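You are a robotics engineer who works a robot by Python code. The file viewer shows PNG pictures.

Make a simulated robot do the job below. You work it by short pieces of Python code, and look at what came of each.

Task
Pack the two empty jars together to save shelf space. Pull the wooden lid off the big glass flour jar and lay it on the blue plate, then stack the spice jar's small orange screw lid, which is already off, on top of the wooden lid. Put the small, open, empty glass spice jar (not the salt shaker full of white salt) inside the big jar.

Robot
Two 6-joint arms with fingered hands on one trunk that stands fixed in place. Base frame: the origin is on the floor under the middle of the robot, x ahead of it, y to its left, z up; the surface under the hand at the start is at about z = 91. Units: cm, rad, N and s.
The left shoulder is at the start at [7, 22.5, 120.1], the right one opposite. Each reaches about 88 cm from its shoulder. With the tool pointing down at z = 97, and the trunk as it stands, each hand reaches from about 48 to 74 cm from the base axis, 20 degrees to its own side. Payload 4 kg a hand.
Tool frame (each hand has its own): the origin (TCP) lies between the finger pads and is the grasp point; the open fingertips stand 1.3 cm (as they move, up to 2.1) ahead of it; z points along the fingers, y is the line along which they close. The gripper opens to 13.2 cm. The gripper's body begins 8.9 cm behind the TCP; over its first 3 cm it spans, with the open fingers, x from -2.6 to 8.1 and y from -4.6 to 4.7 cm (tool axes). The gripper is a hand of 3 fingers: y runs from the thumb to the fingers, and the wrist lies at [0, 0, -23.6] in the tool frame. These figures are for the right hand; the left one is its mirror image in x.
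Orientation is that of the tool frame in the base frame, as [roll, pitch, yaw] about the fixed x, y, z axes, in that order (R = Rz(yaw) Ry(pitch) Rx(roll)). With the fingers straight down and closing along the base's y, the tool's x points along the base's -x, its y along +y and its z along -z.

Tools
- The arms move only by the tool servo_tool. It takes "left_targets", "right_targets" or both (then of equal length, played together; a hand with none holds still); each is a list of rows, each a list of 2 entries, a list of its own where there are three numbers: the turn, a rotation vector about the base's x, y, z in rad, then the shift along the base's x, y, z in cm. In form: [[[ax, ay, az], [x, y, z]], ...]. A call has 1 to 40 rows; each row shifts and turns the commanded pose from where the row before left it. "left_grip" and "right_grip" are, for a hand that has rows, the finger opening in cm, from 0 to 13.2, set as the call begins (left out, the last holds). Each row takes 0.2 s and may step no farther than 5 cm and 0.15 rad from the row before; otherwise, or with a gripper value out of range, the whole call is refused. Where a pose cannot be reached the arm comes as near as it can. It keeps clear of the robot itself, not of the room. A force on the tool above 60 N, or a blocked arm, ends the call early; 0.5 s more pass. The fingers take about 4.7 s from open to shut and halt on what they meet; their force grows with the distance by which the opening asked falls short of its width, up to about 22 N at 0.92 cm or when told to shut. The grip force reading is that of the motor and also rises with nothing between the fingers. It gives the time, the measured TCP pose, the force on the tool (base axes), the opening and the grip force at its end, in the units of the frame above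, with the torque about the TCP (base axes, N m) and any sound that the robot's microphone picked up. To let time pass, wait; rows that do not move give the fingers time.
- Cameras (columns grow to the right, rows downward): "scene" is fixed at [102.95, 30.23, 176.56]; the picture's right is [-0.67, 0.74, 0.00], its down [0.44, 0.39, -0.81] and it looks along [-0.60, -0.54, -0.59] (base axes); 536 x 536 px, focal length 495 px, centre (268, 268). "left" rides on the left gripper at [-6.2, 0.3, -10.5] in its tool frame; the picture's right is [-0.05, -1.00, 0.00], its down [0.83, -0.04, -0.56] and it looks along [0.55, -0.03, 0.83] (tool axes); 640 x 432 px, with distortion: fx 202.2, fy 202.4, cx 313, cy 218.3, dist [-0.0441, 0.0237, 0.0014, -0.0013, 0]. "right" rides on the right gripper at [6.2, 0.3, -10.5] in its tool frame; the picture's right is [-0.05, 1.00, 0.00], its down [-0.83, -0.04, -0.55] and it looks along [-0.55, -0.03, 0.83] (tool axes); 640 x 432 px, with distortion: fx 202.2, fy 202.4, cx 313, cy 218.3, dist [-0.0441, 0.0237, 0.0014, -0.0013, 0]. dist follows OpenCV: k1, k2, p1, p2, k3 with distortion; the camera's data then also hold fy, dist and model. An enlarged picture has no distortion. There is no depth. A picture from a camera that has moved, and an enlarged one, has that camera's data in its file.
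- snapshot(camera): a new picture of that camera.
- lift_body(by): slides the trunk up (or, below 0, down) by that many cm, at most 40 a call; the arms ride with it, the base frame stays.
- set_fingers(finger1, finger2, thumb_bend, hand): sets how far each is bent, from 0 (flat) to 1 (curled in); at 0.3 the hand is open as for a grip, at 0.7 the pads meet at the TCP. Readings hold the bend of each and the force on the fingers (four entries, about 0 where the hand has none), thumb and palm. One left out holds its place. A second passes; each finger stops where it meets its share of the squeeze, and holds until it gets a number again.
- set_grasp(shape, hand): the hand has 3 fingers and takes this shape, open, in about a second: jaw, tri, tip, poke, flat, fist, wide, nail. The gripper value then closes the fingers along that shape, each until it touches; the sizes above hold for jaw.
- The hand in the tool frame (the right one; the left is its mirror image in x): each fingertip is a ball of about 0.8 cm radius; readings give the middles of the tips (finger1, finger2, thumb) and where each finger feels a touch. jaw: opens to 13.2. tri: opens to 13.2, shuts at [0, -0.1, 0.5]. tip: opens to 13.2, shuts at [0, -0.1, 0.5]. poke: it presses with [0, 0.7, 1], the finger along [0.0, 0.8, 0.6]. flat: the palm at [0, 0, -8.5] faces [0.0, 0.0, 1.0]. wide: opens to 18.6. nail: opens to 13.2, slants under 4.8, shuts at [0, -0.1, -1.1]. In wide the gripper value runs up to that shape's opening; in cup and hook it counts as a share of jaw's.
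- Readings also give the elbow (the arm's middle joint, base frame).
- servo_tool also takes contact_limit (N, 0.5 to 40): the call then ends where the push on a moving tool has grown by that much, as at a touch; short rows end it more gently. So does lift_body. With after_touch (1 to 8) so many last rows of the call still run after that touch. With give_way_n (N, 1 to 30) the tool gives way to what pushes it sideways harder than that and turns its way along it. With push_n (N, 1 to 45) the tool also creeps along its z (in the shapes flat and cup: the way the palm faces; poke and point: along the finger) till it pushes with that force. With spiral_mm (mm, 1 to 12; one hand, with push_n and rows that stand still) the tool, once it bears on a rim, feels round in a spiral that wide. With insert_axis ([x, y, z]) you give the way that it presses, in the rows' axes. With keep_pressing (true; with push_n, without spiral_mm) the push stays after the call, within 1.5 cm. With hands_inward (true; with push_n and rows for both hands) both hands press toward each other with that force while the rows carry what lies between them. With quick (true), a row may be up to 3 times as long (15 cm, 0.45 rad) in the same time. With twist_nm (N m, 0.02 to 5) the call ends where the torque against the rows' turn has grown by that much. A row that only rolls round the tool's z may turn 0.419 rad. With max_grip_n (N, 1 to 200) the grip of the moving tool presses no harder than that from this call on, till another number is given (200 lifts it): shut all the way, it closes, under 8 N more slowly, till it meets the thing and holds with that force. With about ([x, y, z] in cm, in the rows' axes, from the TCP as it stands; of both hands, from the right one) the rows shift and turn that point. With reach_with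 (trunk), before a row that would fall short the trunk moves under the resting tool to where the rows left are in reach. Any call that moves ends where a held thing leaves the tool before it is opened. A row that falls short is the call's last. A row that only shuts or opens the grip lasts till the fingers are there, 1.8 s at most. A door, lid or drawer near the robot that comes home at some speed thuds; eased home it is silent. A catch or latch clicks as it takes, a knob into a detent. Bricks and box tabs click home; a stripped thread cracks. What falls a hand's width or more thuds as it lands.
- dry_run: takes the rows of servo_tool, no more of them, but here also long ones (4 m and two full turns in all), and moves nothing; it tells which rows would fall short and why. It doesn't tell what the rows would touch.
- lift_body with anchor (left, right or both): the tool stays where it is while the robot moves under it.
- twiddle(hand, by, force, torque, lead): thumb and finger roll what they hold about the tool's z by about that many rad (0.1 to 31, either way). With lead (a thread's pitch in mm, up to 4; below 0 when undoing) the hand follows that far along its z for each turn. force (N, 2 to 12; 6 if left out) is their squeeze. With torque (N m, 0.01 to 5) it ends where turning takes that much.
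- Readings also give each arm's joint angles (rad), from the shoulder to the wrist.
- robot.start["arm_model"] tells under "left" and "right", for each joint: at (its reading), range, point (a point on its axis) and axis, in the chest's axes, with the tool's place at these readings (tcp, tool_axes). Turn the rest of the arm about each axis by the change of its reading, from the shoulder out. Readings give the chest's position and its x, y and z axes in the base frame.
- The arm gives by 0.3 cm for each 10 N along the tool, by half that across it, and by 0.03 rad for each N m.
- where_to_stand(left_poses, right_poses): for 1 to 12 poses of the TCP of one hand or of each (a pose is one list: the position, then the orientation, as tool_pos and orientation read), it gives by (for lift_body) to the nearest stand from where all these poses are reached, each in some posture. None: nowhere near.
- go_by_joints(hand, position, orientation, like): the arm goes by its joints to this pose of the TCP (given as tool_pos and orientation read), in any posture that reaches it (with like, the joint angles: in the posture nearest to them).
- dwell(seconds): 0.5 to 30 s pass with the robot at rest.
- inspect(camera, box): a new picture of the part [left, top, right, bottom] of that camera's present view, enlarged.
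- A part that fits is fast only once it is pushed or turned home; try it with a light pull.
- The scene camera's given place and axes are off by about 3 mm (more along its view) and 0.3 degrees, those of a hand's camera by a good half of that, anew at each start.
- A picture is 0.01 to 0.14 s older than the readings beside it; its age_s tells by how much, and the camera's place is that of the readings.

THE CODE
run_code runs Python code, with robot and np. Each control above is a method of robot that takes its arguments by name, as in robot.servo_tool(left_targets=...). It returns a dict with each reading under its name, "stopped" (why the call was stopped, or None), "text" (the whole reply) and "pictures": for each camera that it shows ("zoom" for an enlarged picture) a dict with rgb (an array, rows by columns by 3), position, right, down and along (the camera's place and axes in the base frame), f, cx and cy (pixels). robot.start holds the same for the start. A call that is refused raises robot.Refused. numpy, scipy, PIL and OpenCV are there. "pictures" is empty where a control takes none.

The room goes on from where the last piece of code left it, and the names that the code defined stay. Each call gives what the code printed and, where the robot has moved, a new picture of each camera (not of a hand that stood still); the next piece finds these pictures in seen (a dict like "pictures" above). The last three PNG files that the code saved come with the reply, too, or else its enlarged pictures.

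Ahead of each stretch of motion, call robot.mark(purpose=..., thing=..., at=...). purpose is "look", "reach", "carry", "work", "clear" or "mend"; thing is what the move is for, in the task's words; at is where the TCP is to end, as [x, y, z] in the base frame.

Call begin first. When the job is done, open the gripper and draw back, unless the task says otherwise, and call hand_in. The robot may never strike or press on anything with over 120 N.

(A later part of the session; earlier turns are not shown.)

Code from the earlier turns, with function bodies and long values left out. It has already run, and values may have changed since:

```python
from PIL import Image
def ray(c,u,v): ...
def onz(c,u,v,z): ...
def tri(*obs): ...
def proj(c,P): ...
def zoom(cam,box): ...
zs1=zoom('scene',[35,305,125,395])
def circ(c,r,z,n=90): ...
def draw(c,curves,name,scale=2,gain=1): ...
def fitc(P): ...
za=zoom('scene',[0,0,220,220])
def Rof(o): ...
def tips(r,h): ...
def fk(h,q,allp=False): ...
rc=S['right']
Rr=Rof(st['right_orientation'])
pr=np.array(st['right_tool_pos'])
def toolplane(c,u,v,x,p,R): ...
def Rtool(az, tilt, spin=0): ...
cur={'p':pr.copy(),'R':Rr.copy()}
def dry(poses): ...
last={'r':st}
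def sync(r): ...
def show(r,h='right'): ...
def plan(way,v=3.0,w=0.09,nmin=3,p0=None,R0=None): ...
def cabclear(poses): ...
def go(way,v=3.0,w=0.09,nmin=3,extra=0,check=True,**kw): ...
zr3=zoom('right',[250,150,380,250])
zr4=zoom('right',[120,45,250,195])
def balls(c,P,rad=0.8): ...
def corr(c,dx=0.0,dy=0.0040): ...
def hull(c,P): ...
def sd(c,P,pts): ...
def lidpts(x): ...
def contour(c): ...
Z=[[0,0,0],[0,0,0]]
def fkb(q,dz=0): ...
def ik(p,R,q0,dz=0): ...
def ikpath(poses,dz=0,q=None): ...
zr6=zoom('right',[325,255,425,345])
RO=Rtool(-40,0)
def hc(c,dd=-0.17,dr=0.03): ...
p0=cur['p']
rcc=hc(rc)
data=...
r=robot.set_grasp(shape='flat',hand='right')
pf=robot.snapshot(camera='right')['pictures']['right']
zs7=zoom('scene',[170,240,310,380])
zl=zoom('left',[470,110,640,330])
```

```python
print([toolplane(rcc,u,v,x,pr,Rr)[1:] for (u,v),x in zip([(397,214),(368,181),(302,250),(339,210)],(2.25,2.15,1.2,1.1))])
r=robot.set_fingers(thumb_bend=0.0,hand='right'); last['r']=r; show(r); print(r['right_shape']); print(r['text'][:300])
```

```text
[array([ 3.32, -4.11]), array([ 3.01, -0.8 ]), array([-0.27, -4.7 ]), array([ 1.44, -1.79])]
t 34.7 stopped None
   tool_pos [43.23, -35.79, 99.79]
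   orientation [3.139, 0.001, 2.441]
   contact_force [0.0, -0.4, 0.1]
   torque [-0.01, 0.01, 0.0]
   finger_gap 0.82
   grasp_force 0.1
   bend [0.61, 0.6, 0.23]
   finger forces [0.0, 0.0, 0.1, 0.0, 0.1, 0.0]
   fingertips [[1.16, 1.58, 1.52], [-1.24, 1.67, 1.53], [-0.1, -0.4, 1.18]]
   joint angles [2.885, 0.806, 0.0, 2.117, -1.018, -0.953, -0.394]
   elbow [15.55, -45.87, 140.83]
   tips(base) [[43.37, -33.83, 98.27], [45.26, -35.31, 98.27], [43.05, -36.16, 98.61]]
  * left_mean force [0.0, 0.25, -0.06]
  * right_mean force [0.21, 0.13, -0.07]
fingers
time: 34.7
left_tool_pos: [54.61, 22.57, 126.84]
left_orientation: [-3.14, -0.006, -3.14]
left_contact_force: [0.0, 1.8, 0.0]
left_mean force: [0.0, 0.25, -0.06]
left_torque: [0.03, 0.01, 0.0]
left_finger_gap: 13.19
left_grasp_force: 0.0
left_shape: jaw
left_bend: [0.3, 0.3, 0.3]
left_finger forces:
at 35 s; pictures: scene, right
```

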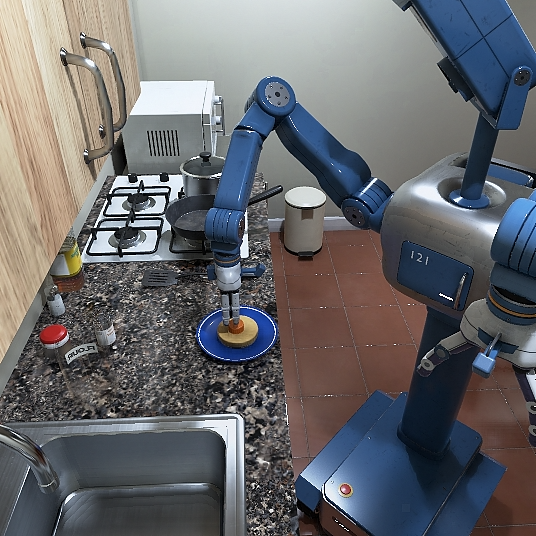

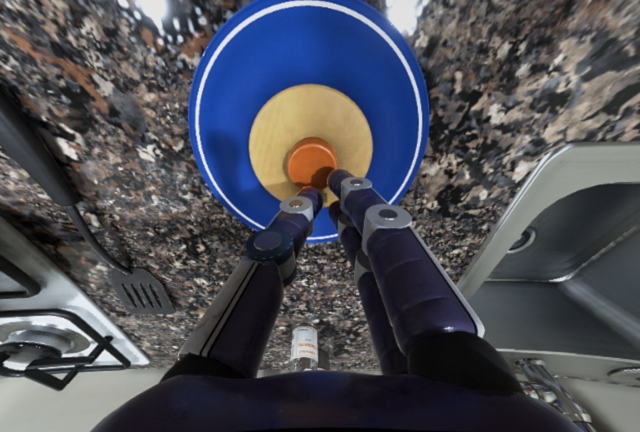

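```python
r=robot.snapshot(camera='right'); print(r['text'][-900:])
pf=r['pictures']['right']; Image.fromarray(pf['rgb']).save('a.png')
print([toolplane(rcc,u,v,x,pr,Rr)[1:] for (u,v),x in zip([(388,214),(356,182),(267,241),(296,204)],(2.25,2.15,1.2,1.1))])
```

```text
taken
[array([ 3.  , -4.08]), array([ 2.39, -0.86]), array([-1.72, -4.08]), array([-0.77, -0.98])]
at 35 s; pictures: a.png
```

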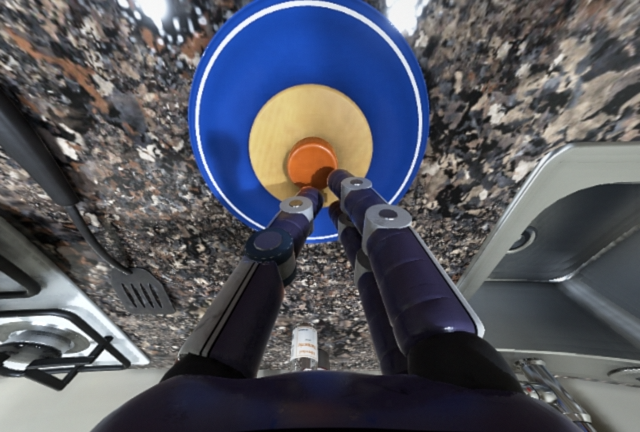

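```python
def sc2(c):
    c=dict(c); c['position']=c['position']-0.30*c['down']; return c
print('top',tri((hc(zr6),283,413),(hc(zr4),254,222),(sc2(zs1),384,37)))
print('top2',tri((hc(zr6),283,413),(hc(zr4),254,222)))
ptop,_=tri((hc(zr6),283,413),(hc(zr4),254,222),(sc2(zs1),384,37))
c=hc(zr6); nrm=np.r_[ptop[:2]-c['position'][:2],0]; nrm/=np.linalg.norm(nrm); side=np.array([-nrm[1],nrm[0],0])
for nm,pp in dict(top=[(237,415),(330,411)],thread=[(234,385),(328,383)],neck=[(236,367),(322,365)],bead=[(226,354),(326,351)],shoulder=[(215,322),(329,320)],bottom=[(195,145),(298,140)]).items():
    out=[]
    for u,v in pp:
        o,d=ray(c,u,v); q=o+d*((ptop-o)@nrm)/(d@nrm); out.append([(q-ptop)@side,q[2]])
    print(nm,np.array(out).round(2).tolist())
# wrist housing in the start picture
W=pr-23.6*Rr[:,2]
draw(sc2(za),[balls(za,[W],4.0),balls(za,[W],5.0),balls(za,[W],6.0)],'a.png')
zs8=zoom('scene',[45,312,115,382]); draw(sc2(zs8),[circ([75.45,-44.95],4.92,107.6,24),circ([75.45,-44.95],4.6,107.6,24)],'b.png',gain=1.4)
draw(hc(zr3),[circ([75.45,-44.9],4.92,107.6),circ([75.45,-44.9],4.6,107.0),circ([75.45,-44.9],4.5,106.7)],'c.png')
```

```text
top (array([ 64.48, -57.48, 100.84]), [np.float64(0.07534457618544052), np.float64(0.2205477664193968), np.float64(0.18768206671538143)])
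top2 (array([ 64.46, -57.39, 100.77]), [np.float64(0.13073973344013812), np.float64(0.1307397334401282)])
top [[-1.72, 100.84], [1.59, 100.79]]
thread [[-1.7, 99.89], [1.68, 99.92]]
neck [[-1.55, 99.31], [1.57, 99.34]]
bead [[-1.86, 98.88], [1.8, 98.9]]
shoulder [[-2.14, 97.79], [2.09, 97.88]]
bottom [[-2.13, 91.14], [2.09, 91.26]]
at 35 s; pictures: a.png, b.png, c.png
```

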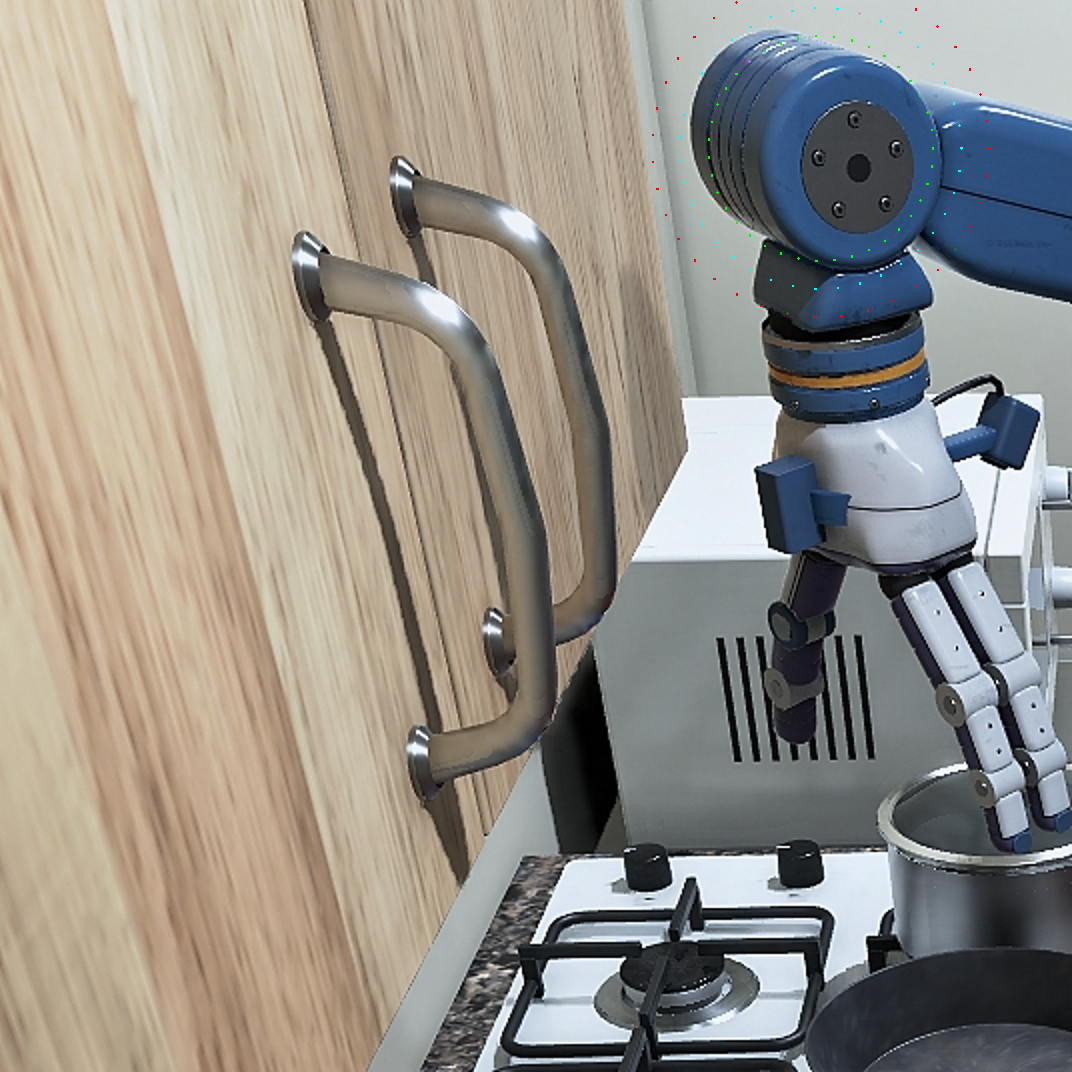

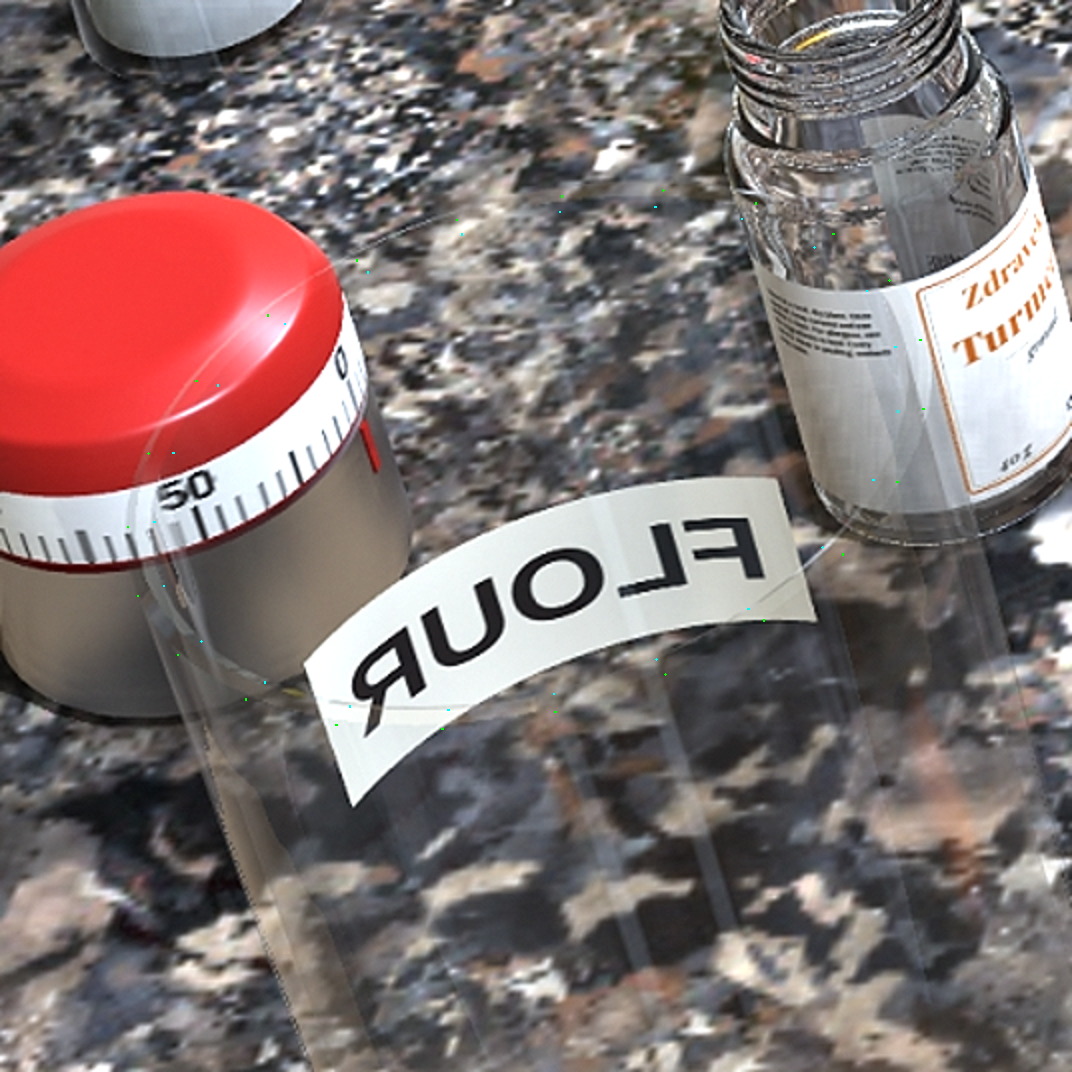

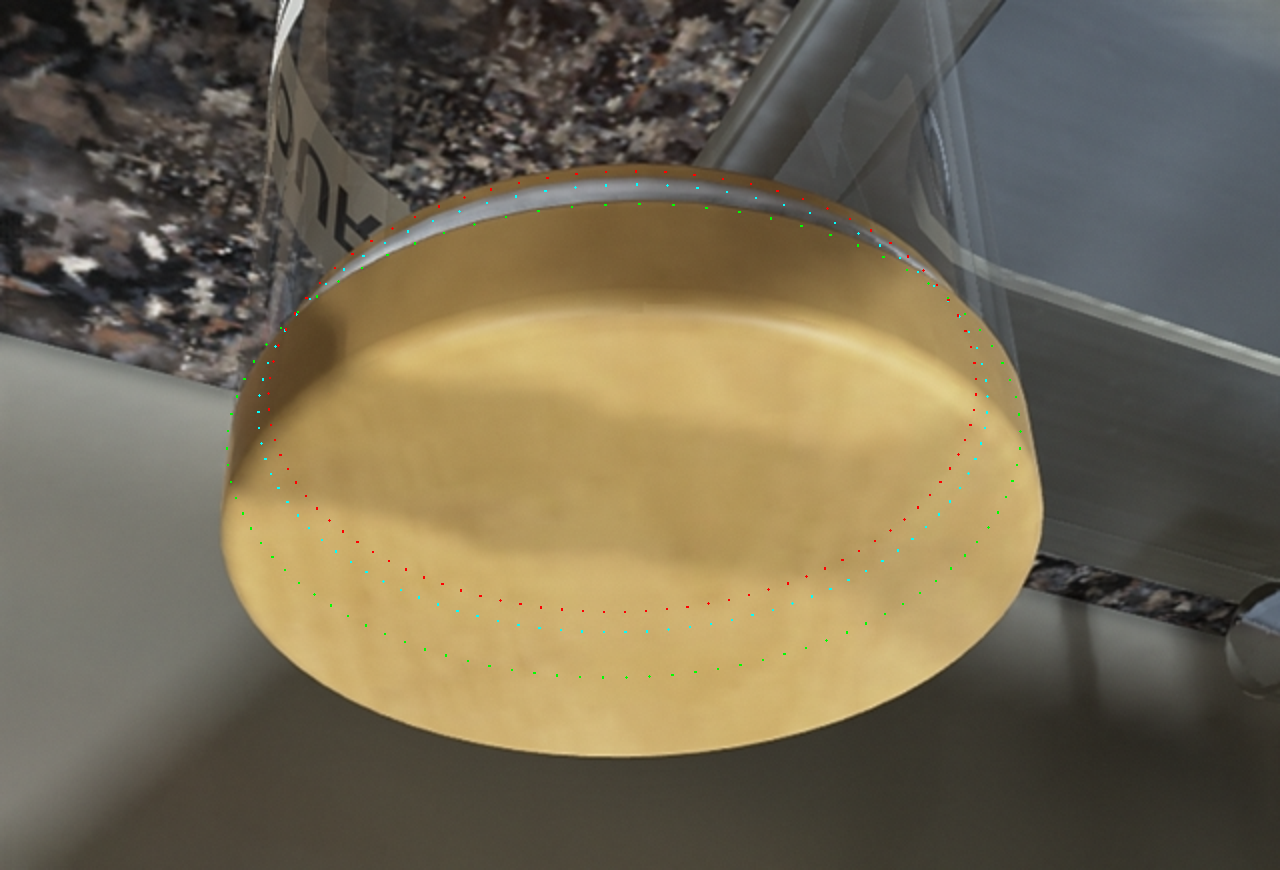

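```python
SP=np.array([64.48,-57.45]); RS=Rtool(-32,20)
robot.mark(purpose='reach',thing='small open glass spice jar',at=[64.1,-57.2,101.0])
r=go([([52,-45,104.5],Rtool(-36,10)),([61.8,-55.8,106.0],RS)],v=3.0)
```

```text
rows 11 cupboard 16.1 aim [ 61.8 -55.8 106. ] [3.142, 0.349, 2.583]
t 37.4 stopped None
   tool_pos [61.69, -55.86, 105.77]
   orientation [3.131, 0.34, 2.579]
   contact_force [0.3, 0.5, -0.4]
   torque [-0.01, 0.03, 0.01]
   finger_gap 9.17
   grasp_force 0.1
   bend [0.61, 0.6, 0.21]
   finger forces [0.0, 0.1, 0.0, 0.0, 0.0, 0.1]
   fingertips [[1.16, 1.58, 1.52], [-1.24, 1.67, 1.53], [-0.01, -8.82, -0.24]]
   joint angles [2.546, 0.726, 0.0, 1.283, -0.768, -0.859, -1.141]
   elbow [23.2, -44.06, 138.38]
   tips(base) [[62.04, -54.19, 103.97], [64.0, -55.33, 104.76], [56.95, -63.3, 105.91]]
  * right joints allow a turn about the tool's z of [4.189, -1.745]
at 37 s; pictures: scene, right
```

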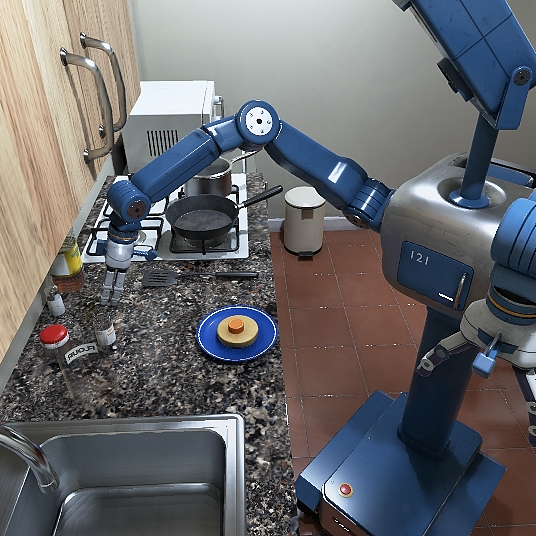

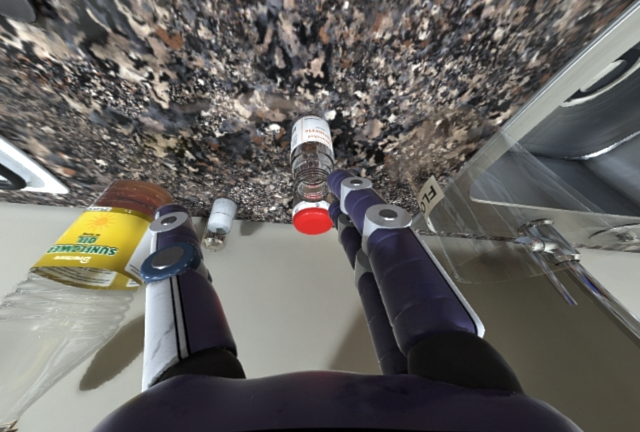

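```python
zr10=zoom('right',[400,140,560,300]); zr11=zoom('right',[270,100,360,240])
r=robot.set_grasp(shape='flat',hand='right'); last['r']=r; show(r)
```

```text
t 38.3 stopped None
   tool_pos [61.69, -55.88, 105.79]
   orientation [3.131, 0.342, 2.577]
   contact_force [0.4, 0.2, -0.2]
   torque [0.01, 0.0, 0.0]
   finger_gap 0.0
   grasp_force 0.1
   bend [0.59, 0.59, 0.22]
   finger forces [0.1, 0.0, 0.0, 0.0, 0.0, 0.0]
   fingertips [[1.18, 1.72, 1.58], [-1.18, 1.83, 1.56], [0.07, 1.45, 0.5]]
   joint angles [2.546, 0.728, 0.0, 1.285, -0.77, -0.859, -1.138]
   elbow [23.2, -44.06, 138.38]
   tips(base) [[62.12, -54.1, 103.92], [64.05, -55.19, 104.73], [62.55, -54.7, 105.31]]
at 38 s; pictures: scene, right, 107_zoom.png, 108_zoom.png
```

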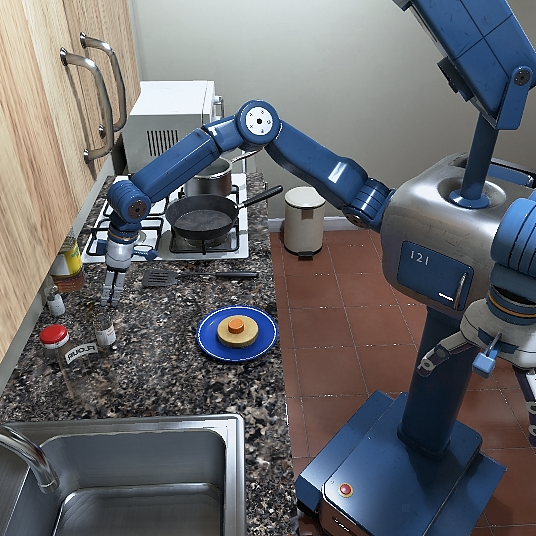

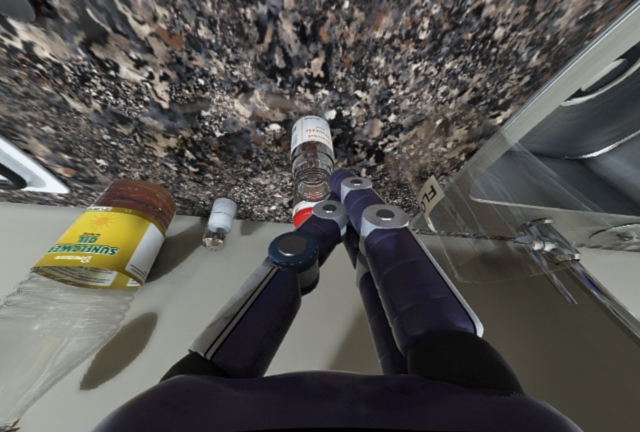

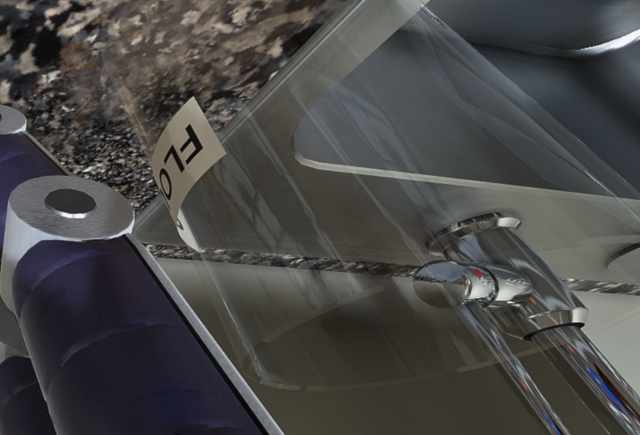

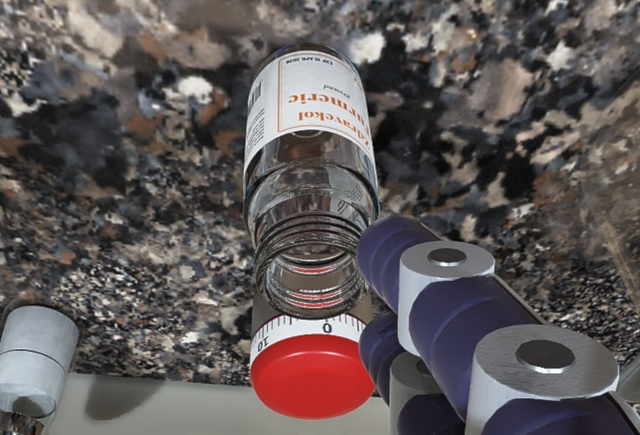

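```python
r=robot.set_fingers(finger1=0.2,finger2=0.2,hand='right'); last['r']=r; show(r)
```

```text
t 39.6 stopped None
   tool_pos [61.69, -55.88, 105.79]
   orientation [3.131, 0.342, 2.577]
   contact_force [0.9, 0.9, 1.3]
   torque [-0.01, 0.01, 0.0]
   finger_gap 0.82
   grasp_force 0.1
   bend [0.49, 0.48, 0.16]
   finger forces [0.0, 0.0, 0.1, 0.0, 0.0, 0.0]
   fingertips [[1.19, 3.76, 1.49], [-1.16, 3.82, 1.64], [0.08, 3.11, -0.4]]
   joint angles [2.546, 0.728, 0.0, 1.285, -0.77, -0.859, -1.138]
   elbow [23.2, -44.06, 138.38]
   tips(base) [[63.17, -52.35, 104.02], [65.12, -53.51, 104.67], [63.17, -53.14, 106.17]]
  * left_mean force [0.1, 0.15, -0.1]
  * right_mean force [-0.14, 0.04, 0.27]
at 40 s; pictures: scene, right
```

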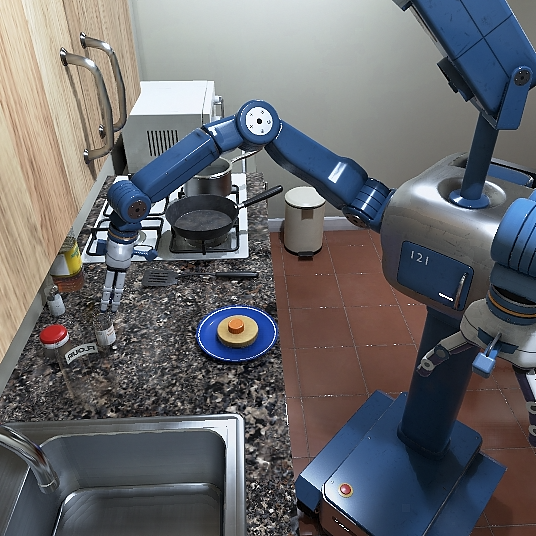

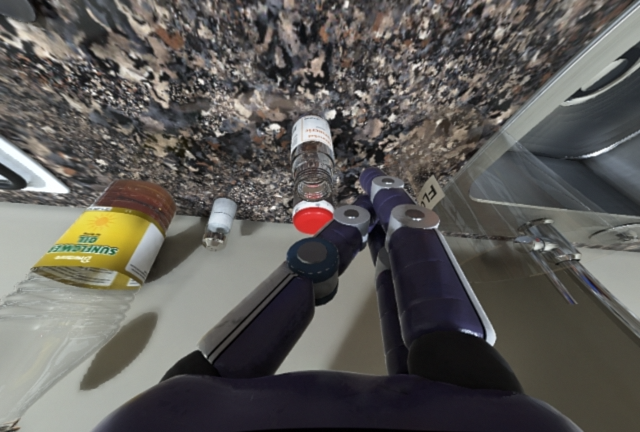

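```python
def Rtong(psi,phi,lean=0):
    f=np.radians(phi); a=np.array([0,np.sin(f),np.cos(f)]); p=np.array([0,np.cos(f),-np.sin(f)])
    s=np.radians(psi); l=np.radians(lean); ph=np.array([np.cos(s),np.sin(s),0]); dn=np.array([0,0,-1.])
    A=dn*np.cos(l)-ph*np.sin(l); Pw=ph*np.cos(l)+dn*np.sin(l)
    return np.stack([np.cross(Pw,A),Pw,A],1)@np.stack([np.cross(p,a),p,a],0)
def G(phi,perp,al):
    f=np.radians(phi); return perp*np.array([0,np.cos(f),-np.sin(f)])+al*np.array([0,np.sin(f),np.cos(f)])
for psi in (125,135,145):
    Rg=Rtong(psi,33); g=G(33,6.4,1.5)
    poses=[(np.array(P)-Rg@g,Rg) for P in ([*SP,106.3],[*SP,100.2],[75.5,-44.95,118],[75.5,-44.95,110],[75.5,-44.95,100.7])]
    rows,ps=plan(poses[:1]); Q=ikpath(ps+poses)[-5:]; print(psi); print(Q); print(cabclear(poses),[(p-23.6*R[:,2]).round(1).tolist() for p,R in poses]); print(dry(poses)['text'])
```

```text
125
[[ 2.28  0.59  0.    0.93 -0.81 -0.82 -2.31  0.  ]
 [ 2.18  0.6   0.    0.97 -0.85 -0.71 -2.23  0.  ]
 [ 1.98  0.26  0.    0.19 -0.47 -1.24 -2.43  2.2 ]
 [ 1.86  0.27  0.    0.19 -0.46 -1.17 -2.39  1.  ]
 [ 1.72  0.27  0.    0.19 -0.44 -1.07 -2.33  0.38]]
[16.91 23.01  5.21 13.21 22.51] [[60.8, -52.2, 127.6], [60.8, -52.2, 121.5], [71.8, -39.7, 139.3], [71.8, -39.7, 131.3], [71.8, -39.7, 122.0]]
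right hand would fall short: row 3, 4, 5 (row 3: the arm is stretched; short by 12.8 cm and 0.0 rad; no clear posture reaches the last pose from here; it does with the tool turned by [-0.122, -0.471, 0.192] rad about the base axes; with reach_with the robot looks for a place from which the rows are in reach)
right fingertips at the last pose, as now bent (base frame): [[76.9, -49.1, 98.8], [78.8, -47.6, 98.6], [77.6, -48.0, 100.7]]
135
[[ 2.3   0.61  0.    0.96 -0.75 -0.75 -2.52  0.  ]
 [ 2.21  0.63  0.    1.   -0.78 -0.63 -2.45  0.  ]
 [ 1.98  0.27  0.    0.19 -0.39 -1.19 -2.61  1.81]
 [ 1.87  0.28  0.    0.19 -0.37 -1.13 -2.58  0.59]
 [ 1.67  0.28  0.    0.09 -0.33 -1.06 -2.56  0.  ]]
[16.91 23.01  5.21 13.21 22.51] [[59.9, -52.9, 127.6], [59.9, -52.9, 121.5], [70.9, -40.4, 139.3], [70.9, -40.4, 131.3], [70.9, -40.4, 122.0]]
right hand would fall short: row 3, 4, 5 (row 3: the arm is stretched; short by 11.1 cm and 0.0 rad; no clear posture reaches the last pose from here; it does with the tool turned by [-0.035, -0.489, 0.192] rad about the base axes; with reach_with the robot looks for a place from which the rows are in reach)
right fingertips at the last pose, as now bent (base frame): [[77.6, -48.8, 98.8], [79.2, -47.0, 98.6], [78.1, -47.6, 100.7]]
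145
[[ 2.32  0.64  0.    0.97 -0.64 -0.7  -2.77  0.  ]
 [ 2.23  0.65  0.    1.01 -0.66 -0.58 -2.72  0.  ]
 [ 1.99  0.29  0.    0.19 -0.3  -1.16 -2.8   1.53]
 [ 1.87  0.3   0.    0.19 -0.27 -1.1  -2.78  0.3 ]
 [ 1.85  0.31  0.    0.44 -0.32 -0.84 -2.7   0.  ]]
[16.91 23.01  5.21 13.21 22.51] [[59.2, -53.7, 127.6], [59.2, -53.7, 121.5], [70.2, -41.2, 139.3], [70.2, -41.2, 131.3], [70.2, -41.2, 122.0]]
right hand would fall short: row 3, 4, 5 (row 3: the arm is stretched; short by 10.9 cm and 0.0 rad; no clear posture reaches the last pose from here; it does with the tool turned by [-0.297, -0.436, 0.0] rad about the base axes; with reach_with the robot looks for a place from which the rows are in reach)
right fingertips at the last pose, as now bent (base frame): [[78.2, -48.4, 98.8], [79.5, -46.3, 98.6], [78.5, -47.1, 100.7]]
at 40 s; pictures: scene
```

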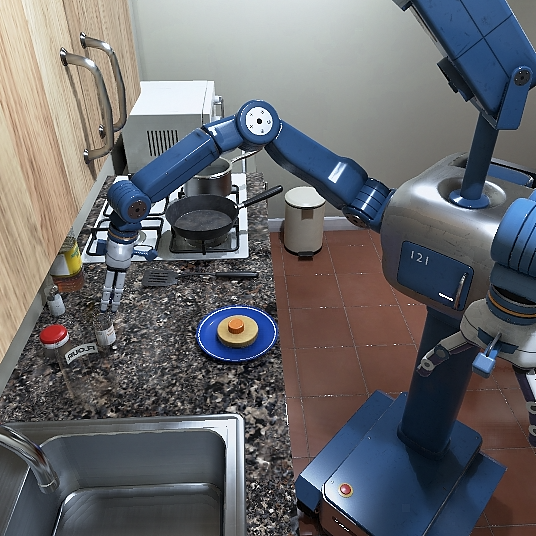

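```python
r=robot.set_fingers(finger1=0.05,finger2=0.05,hand='right'); print(r['time'],r['right_bend'],r['right_fingertips'])
r=robot.dwell(seconds=1.5); print(r['time'],r['right_bend'],r['right_fingertips'])
r=robot.dwell(seconds=0.5); last['r']=r; show(r)
pf=robot.snapshot(camera='right')['pictures']['right']; Image.fromarray(pf['rgb']).resize((1280,864),Image.BICUBIC).save('a.png')
```

```text
40.9 [0.33, 0.33, 0.18] [[1.26, 6.68, 1.04], [-1.19, 6.67, 1.09], [0.08, 3.51, -0.68]]
42.4 [0.29, 0.28, 0.18] [[1.22, 7.23, 0.75], [-1.16, 7.43, 0.69], [0.08, 3.51, -0.68]]
t 42.9 stopped None
   tool_pos [61.69, -55.88, 105.79]
   orientation [3.131, 0.342, 2.577]
   contact_force [0.1, 0.4, -0.4]
   torque [-0.03, 0.02, -0.03]
   finger_gap 2.84
   grasp_force 0.1
   bend [0.29, 0.3, 0.18]
   finger forces [0.1, 0.1, 0.0, 0.0, 0.1, 0.0]
   fingertips [[1.17, 7.43, 0.67], [-1.22, 7.27, 0.75], [0.08, 3.51, -0.68]]
   joint angles [2.546, 0.728, 0.0, 1.285, -0.77, -0.859, -1.138]
   elbow [23.2, -44.06, 138.38]
   tips(base) [[64.91, -49.11, 104.84], [66.75, -50.47, 105.57], [63.3, -52.75, 106.44]]
  * left_mean force [0.11, 0.12, -0.07]
  * right_mean force [-0.13, -0.23, 0.3]
at 43 s; pictures: scene, right, a.png
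```

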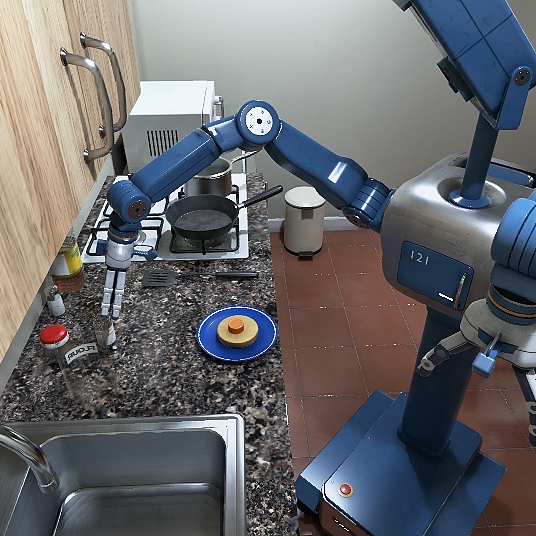

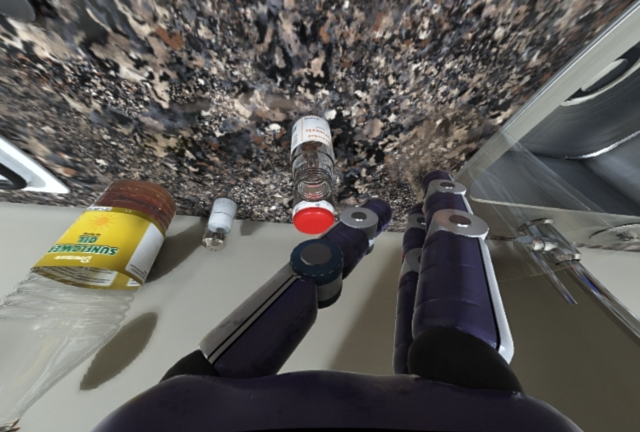

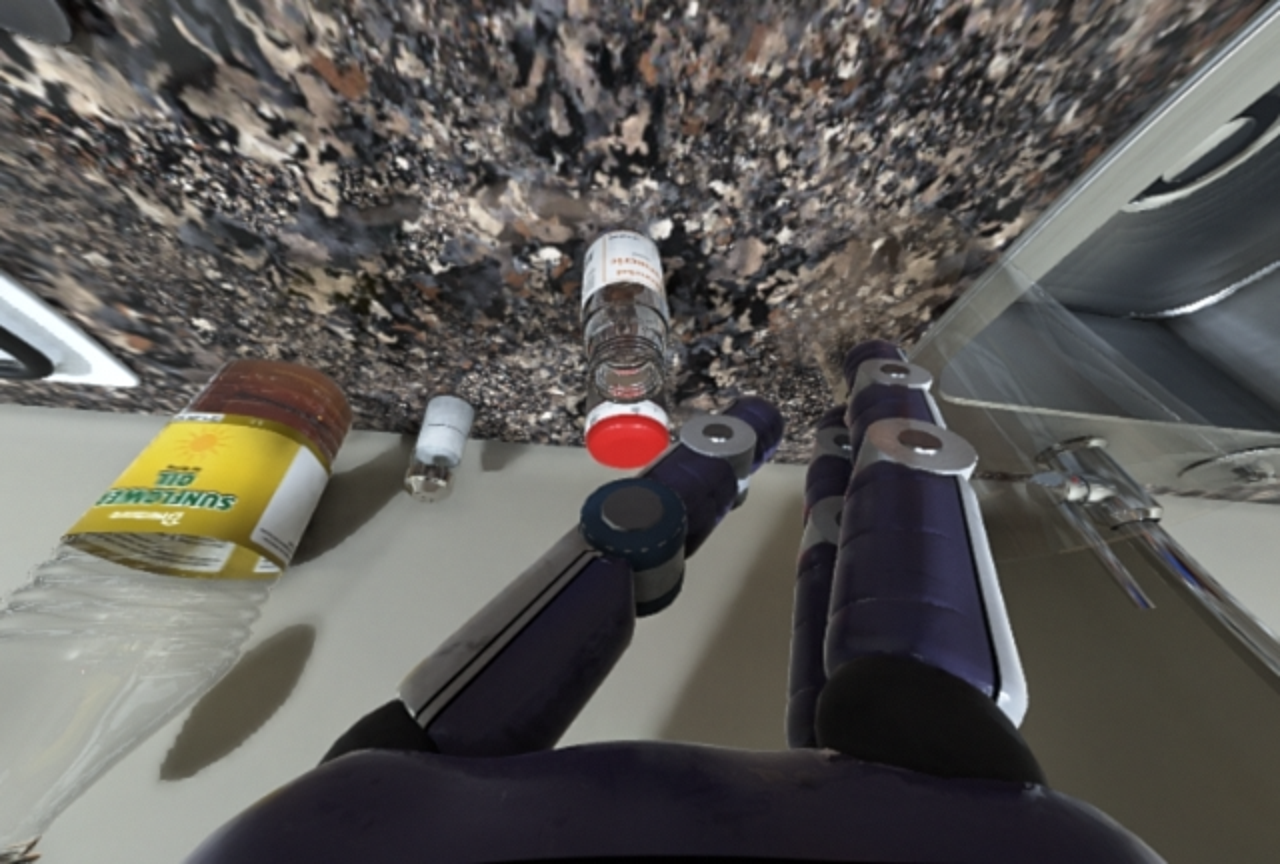

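```python
print([toolplane(rcc,u/2,v/2,x,pr,Rr)[1:] for (u,v),x in zip([(918,437),(893,369),(632,510),(716,431)],(2.25,2.15,1.2,1.1))])
r1=robot.set_fingers(thumb_bend=0.39,hand='right')
r=robot.set_fingers(finger1=0.05,finger2=0.05,hand='right'); last['r']=r
print(r1['time'],r1['right_bend'],r1['right_fingertips']); show(r)
pf=robot.snapshot(camera='right')['pictures']['right']; Image.fromarray(pf['rgb']).resize((1280,864),Image.BICUBIC).save('a.png')
```

```text
[array([ 5.37, -4.56]), array([ 6.59, -1.59]), array([ 0.26, -4.99]), array([ 2.28, -2.36])]
44.2 [0.11, 0.23, 0.7] [[1.27, 9.24, -0.24], [-1.21, 7.87, 0.43], [0.01, 2.45, -0.21]]
t 45.5 stopped None
   tool_pos [61.69, -55.88, 105.79]
   orientation [3.131, 0.342, 2.577]
   contact_force [0.2, -0.1, 0.3]
   torque [-0.02, -0.02, 0.04]
   finger_gap 7.91
   grasp_force 0.1
   bend [0.01, 0.26, 0.74]
   finger forces [0.0, 0.1, 0.0, 0.0, 0.1, 0.0]
   fingertips [[1.23, 10.21, -1.08], [-1.18, 7.59, 0.67], [0.02, 1.03, 0.21]]
   joint angles [2.546, 0.728, 0.0, 1.285, -0.77, -0.859, -1.138]
   elbow [23.2, -44.06, 138.38]
   tips(base) [[65.83, -46.43, 106.5], [66.86, -50.16, 105.63], [62.28, -55.03, 105.6]]
  * left_mean force [0.12, -0.01, 0.04]
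  * right_mean force [0.02, -0.1, 0.15]
at 46 s; pictures: scene, right, a.png
```

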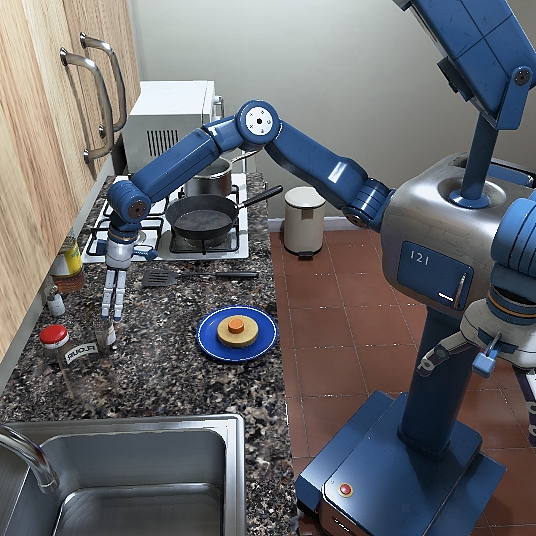

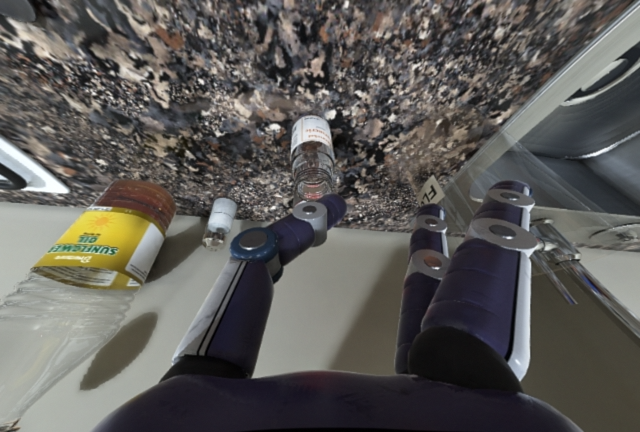

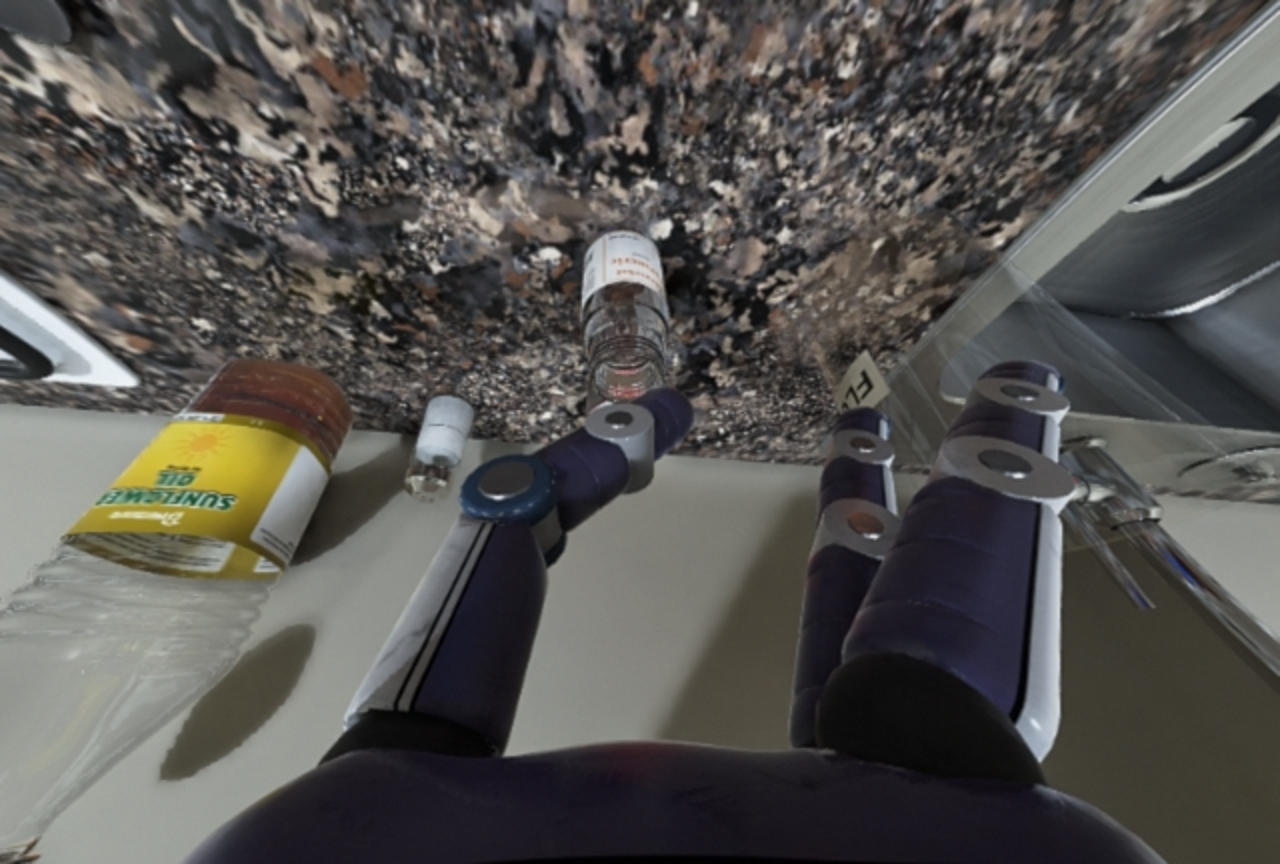

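```python
print([toolplane(rcc,u/2,v/2,x,pr,Rr)[1:] for (u,v),x in zip([(1005,464),(1015,393),(864,522),(862,444),(509,479),(618,418)],(2.25,2.15,-0.15,-0.25,1.2,1.1))])
r=robot.set_fingers(finger2=0.0,hand='right'); last['r']=r; show(r); print(r['text'][-500:])
pf=robot.snapshot(camera='right')['pictures']['right']; Image.fromarray(pf['rgb']).resize((1280,864),Image.BICUBIC).save('a.png')
```

```text
[array([ 6.25, -5.4 ]), array([ 8.38, -2.99]), array([ 5.22, -4.26]), array([ 6.64, -1.29]), array([-2.27, -3.95]), array([-0.06, -1.56])]
t 46.8 stopped None
   tool_pos [61.69, -55.88, 105.79]
   orientation [3.131, 0.342, 2.577]
   contact_force [-0.1, 0.2, -0.7]
   torque [0.02, 0.02, -0.02]
   finger_gap 10.68
   grasp_force 0.1
   bend [0.01, 0.27, 0.38]
   finger forces [0.0, 0.0, 0.0, 0.0, 0.1, 0.0]
   fingertips [[1.22, 10.2, -1.19], [-1.18, 7.41, 0.74], [0.01, -1.84, 0.8]]
   joint angles [2.546, 0.728, 0.0, 1.285, -0.77, -0.859, -1.138]
   elbow [23.2, -44.06, 138.38]
   tips(base) [[65.8, -46.43, 106.6], [66.79, -50.33, 105.56], [60.93, -57.57, 105.01]]
  * left_mean force [-0.05, -0.09, -0.03]
  * right_mean force [-0.02, 0.03, -0.16]
.02]
right_finger_gap: 10.68
right_grasp_force: 0.1
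right_shape: fingers
right_bend: [0.01, 0.27, 0.38]
right_finger forces: [0.0, 0.0, 0.0, 0.0, 0.1, 0.0]
right_fingertips: [[1.22, 10.2, -1.19], [-1.18, 7.41, 0.74], [0.01, -1.84, 0.8]]
right_joint angles: [2.546, 0.728, 0.0, 1.285, -0.77, -0.859, -1.138]
right_elbow: [23.2, -44.06, 138.38]
trunk travel left (down, up): [-73.4, 10.6]
chest position: [2.31, 0.01, 120.06]
chest axes: [[0.9998, 0.0, -0.0191], [0.0, 1.0, 0.0], [0.0191, 0.0, 0.9998]]
at 47 s; pictures: scene, right, a.png
```

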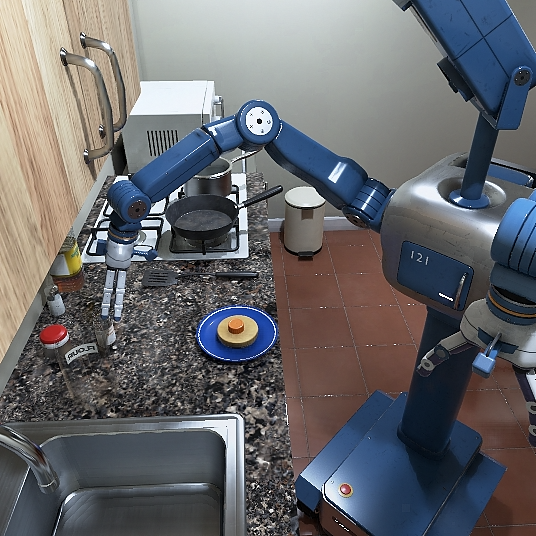

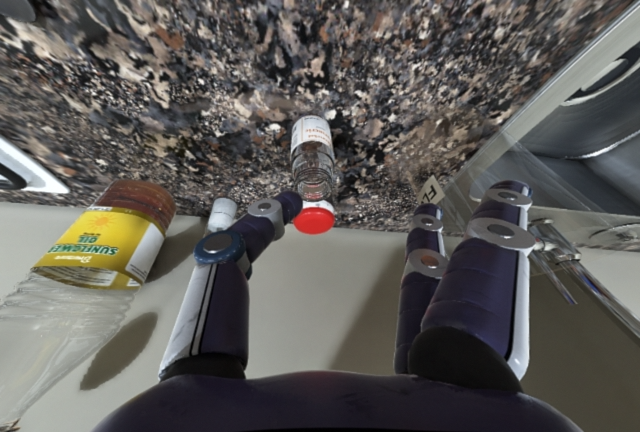

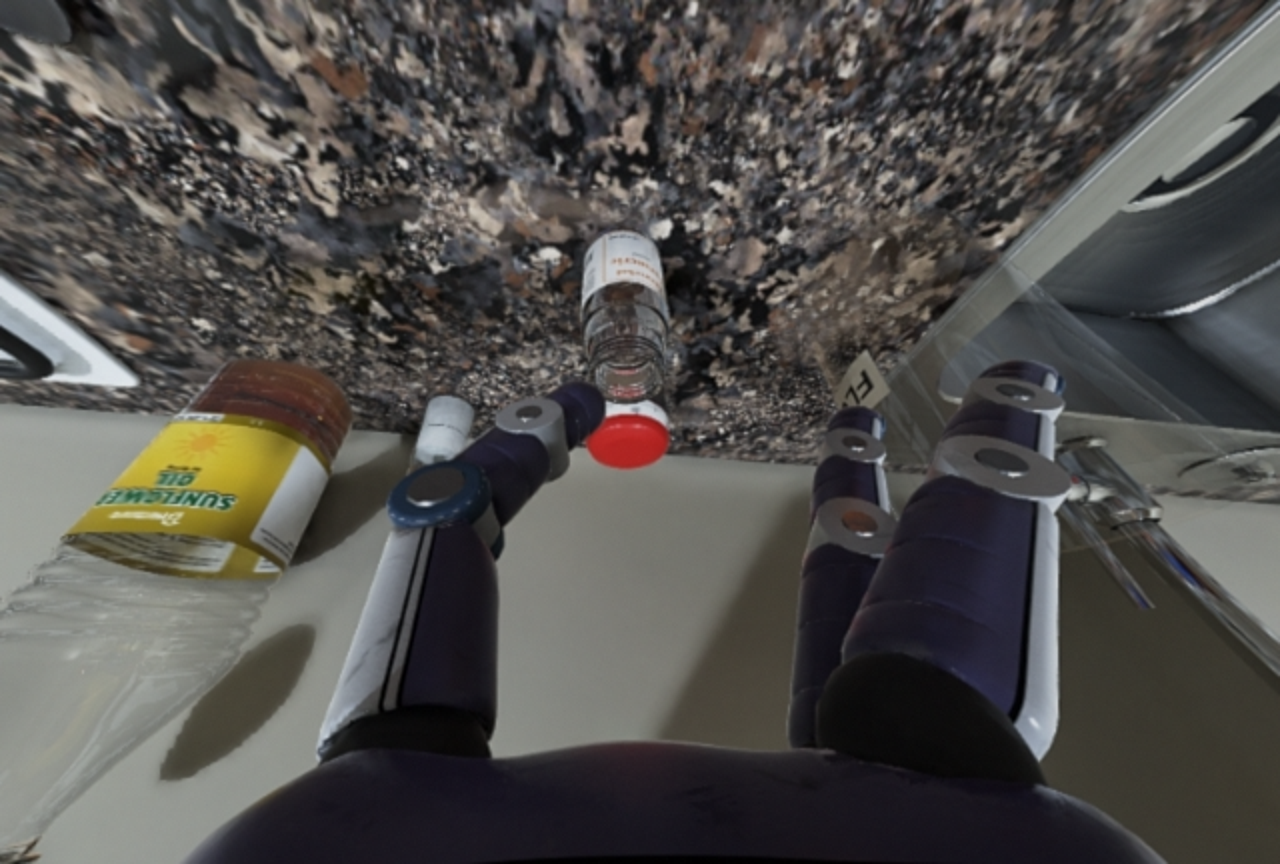

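```python
r=robot.set_grasp(shape='flat',hand='right'); print(r['time'],r['right_bend'],r['right_fingertips'])
r=robot.set_fingers(finger1=0.05,finger2=0.05,hand='right'); print(r['time'],r['right_bend'],r['right_fingertips'])
r=robot.servo_tool(right_targets=[Z]*14); last['r']=r; show(r)
```

```text
47.7 [0.55, 0.55, 0.18] [[1.19, 2.61, 1.65], [-1.21, 2.6, 1.59], [-0.02, 2.4, 0.02]]
49.0 [0.45, 0.44, 0.21] [[1.13, 4.44, 1.55], [-1.17, 4.45, 1.56], [0.05, 3.09, -0.41]]
t 52.0 stopped None
   tool_pos [61.69, -55.88, 105.79]
   orientation [3.131, 0.342, 2.577]
   contact_force [0.8, 0.0, -0.8]
   torque [-0.01, 0.02, -0.04]
   finger_gap 1.12
   grasp_force 0.1
   bend [0.44, 0.44, 0.21]
   finger forces [0.0, 0.0, 0.1, 0.0, 0.0, 0.0]
   fingertips [[1.13, 4.44, 1.55], [-1.19, 4.5, 1.61], [0.05, 3.09, -0.41]]
   joint angles [2.546, 0.728, 0.0, 1.285, -0.77, -0.859, -1.138]
   elbow [23.2, -44.06, 138.38]
   tips(base) [[63.6, -51.82, 104.0], [65.5, -52.94, 104.72], [63.18, -53.17, 106.19]]
  * left_mean force [-0.08, -0.07, 0.15]
  * right_mean force [0.05, -0.02, -0.12]
  * right joints allow a turn about the tool's z of [4.189, -1.745]
at 52 s; pictures: scene, right
```

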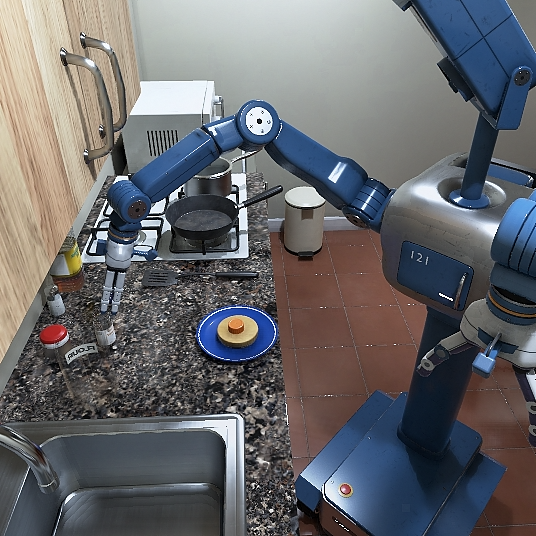

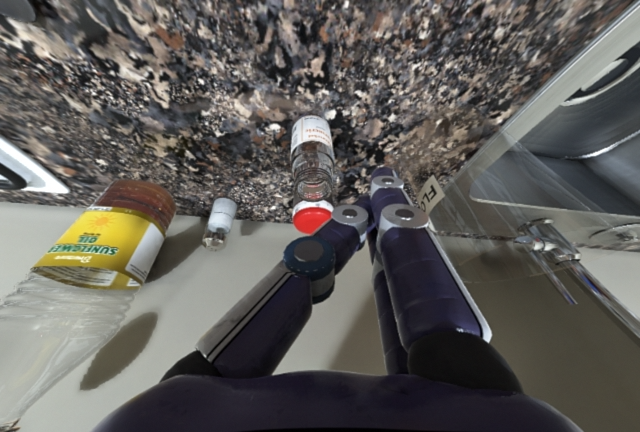

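```python
prev=4.4
for i in range(3):
    r=robot.set_fingers(finger1=0.05,finger2=0.05,hand='right'); last['r']=r; print(r['time'],r['right_bend'],r['right_fingertips'],r['right_finger forces'])
    m=min(r['right_fingertips'][0][1],r['right_fingertips'][1][1])
    if m>9.8 or m-prev<0.3: break
    prev=m
pf=robot.snapshot(camera='right')['pictures']['right']; Image.fromarray(pf['rgb']).resize((1280,864),Image.BICUBIC).save('a.png')
Image.fromarray(zoom('scene',[60,240,180,360])['rgb']).save('b.png')
```

```text
52.9 [0.44, 0.44, 0.21] [[1.13, 4.44, 1.55], [-1.19, 4.5, 1.61], [0.05, 3.09, -0.41]] [0.1, 0.0, 0.0, 0.0, 0.0, 0.0]
at 53 s; pictures: scene, a.png, b.png
```

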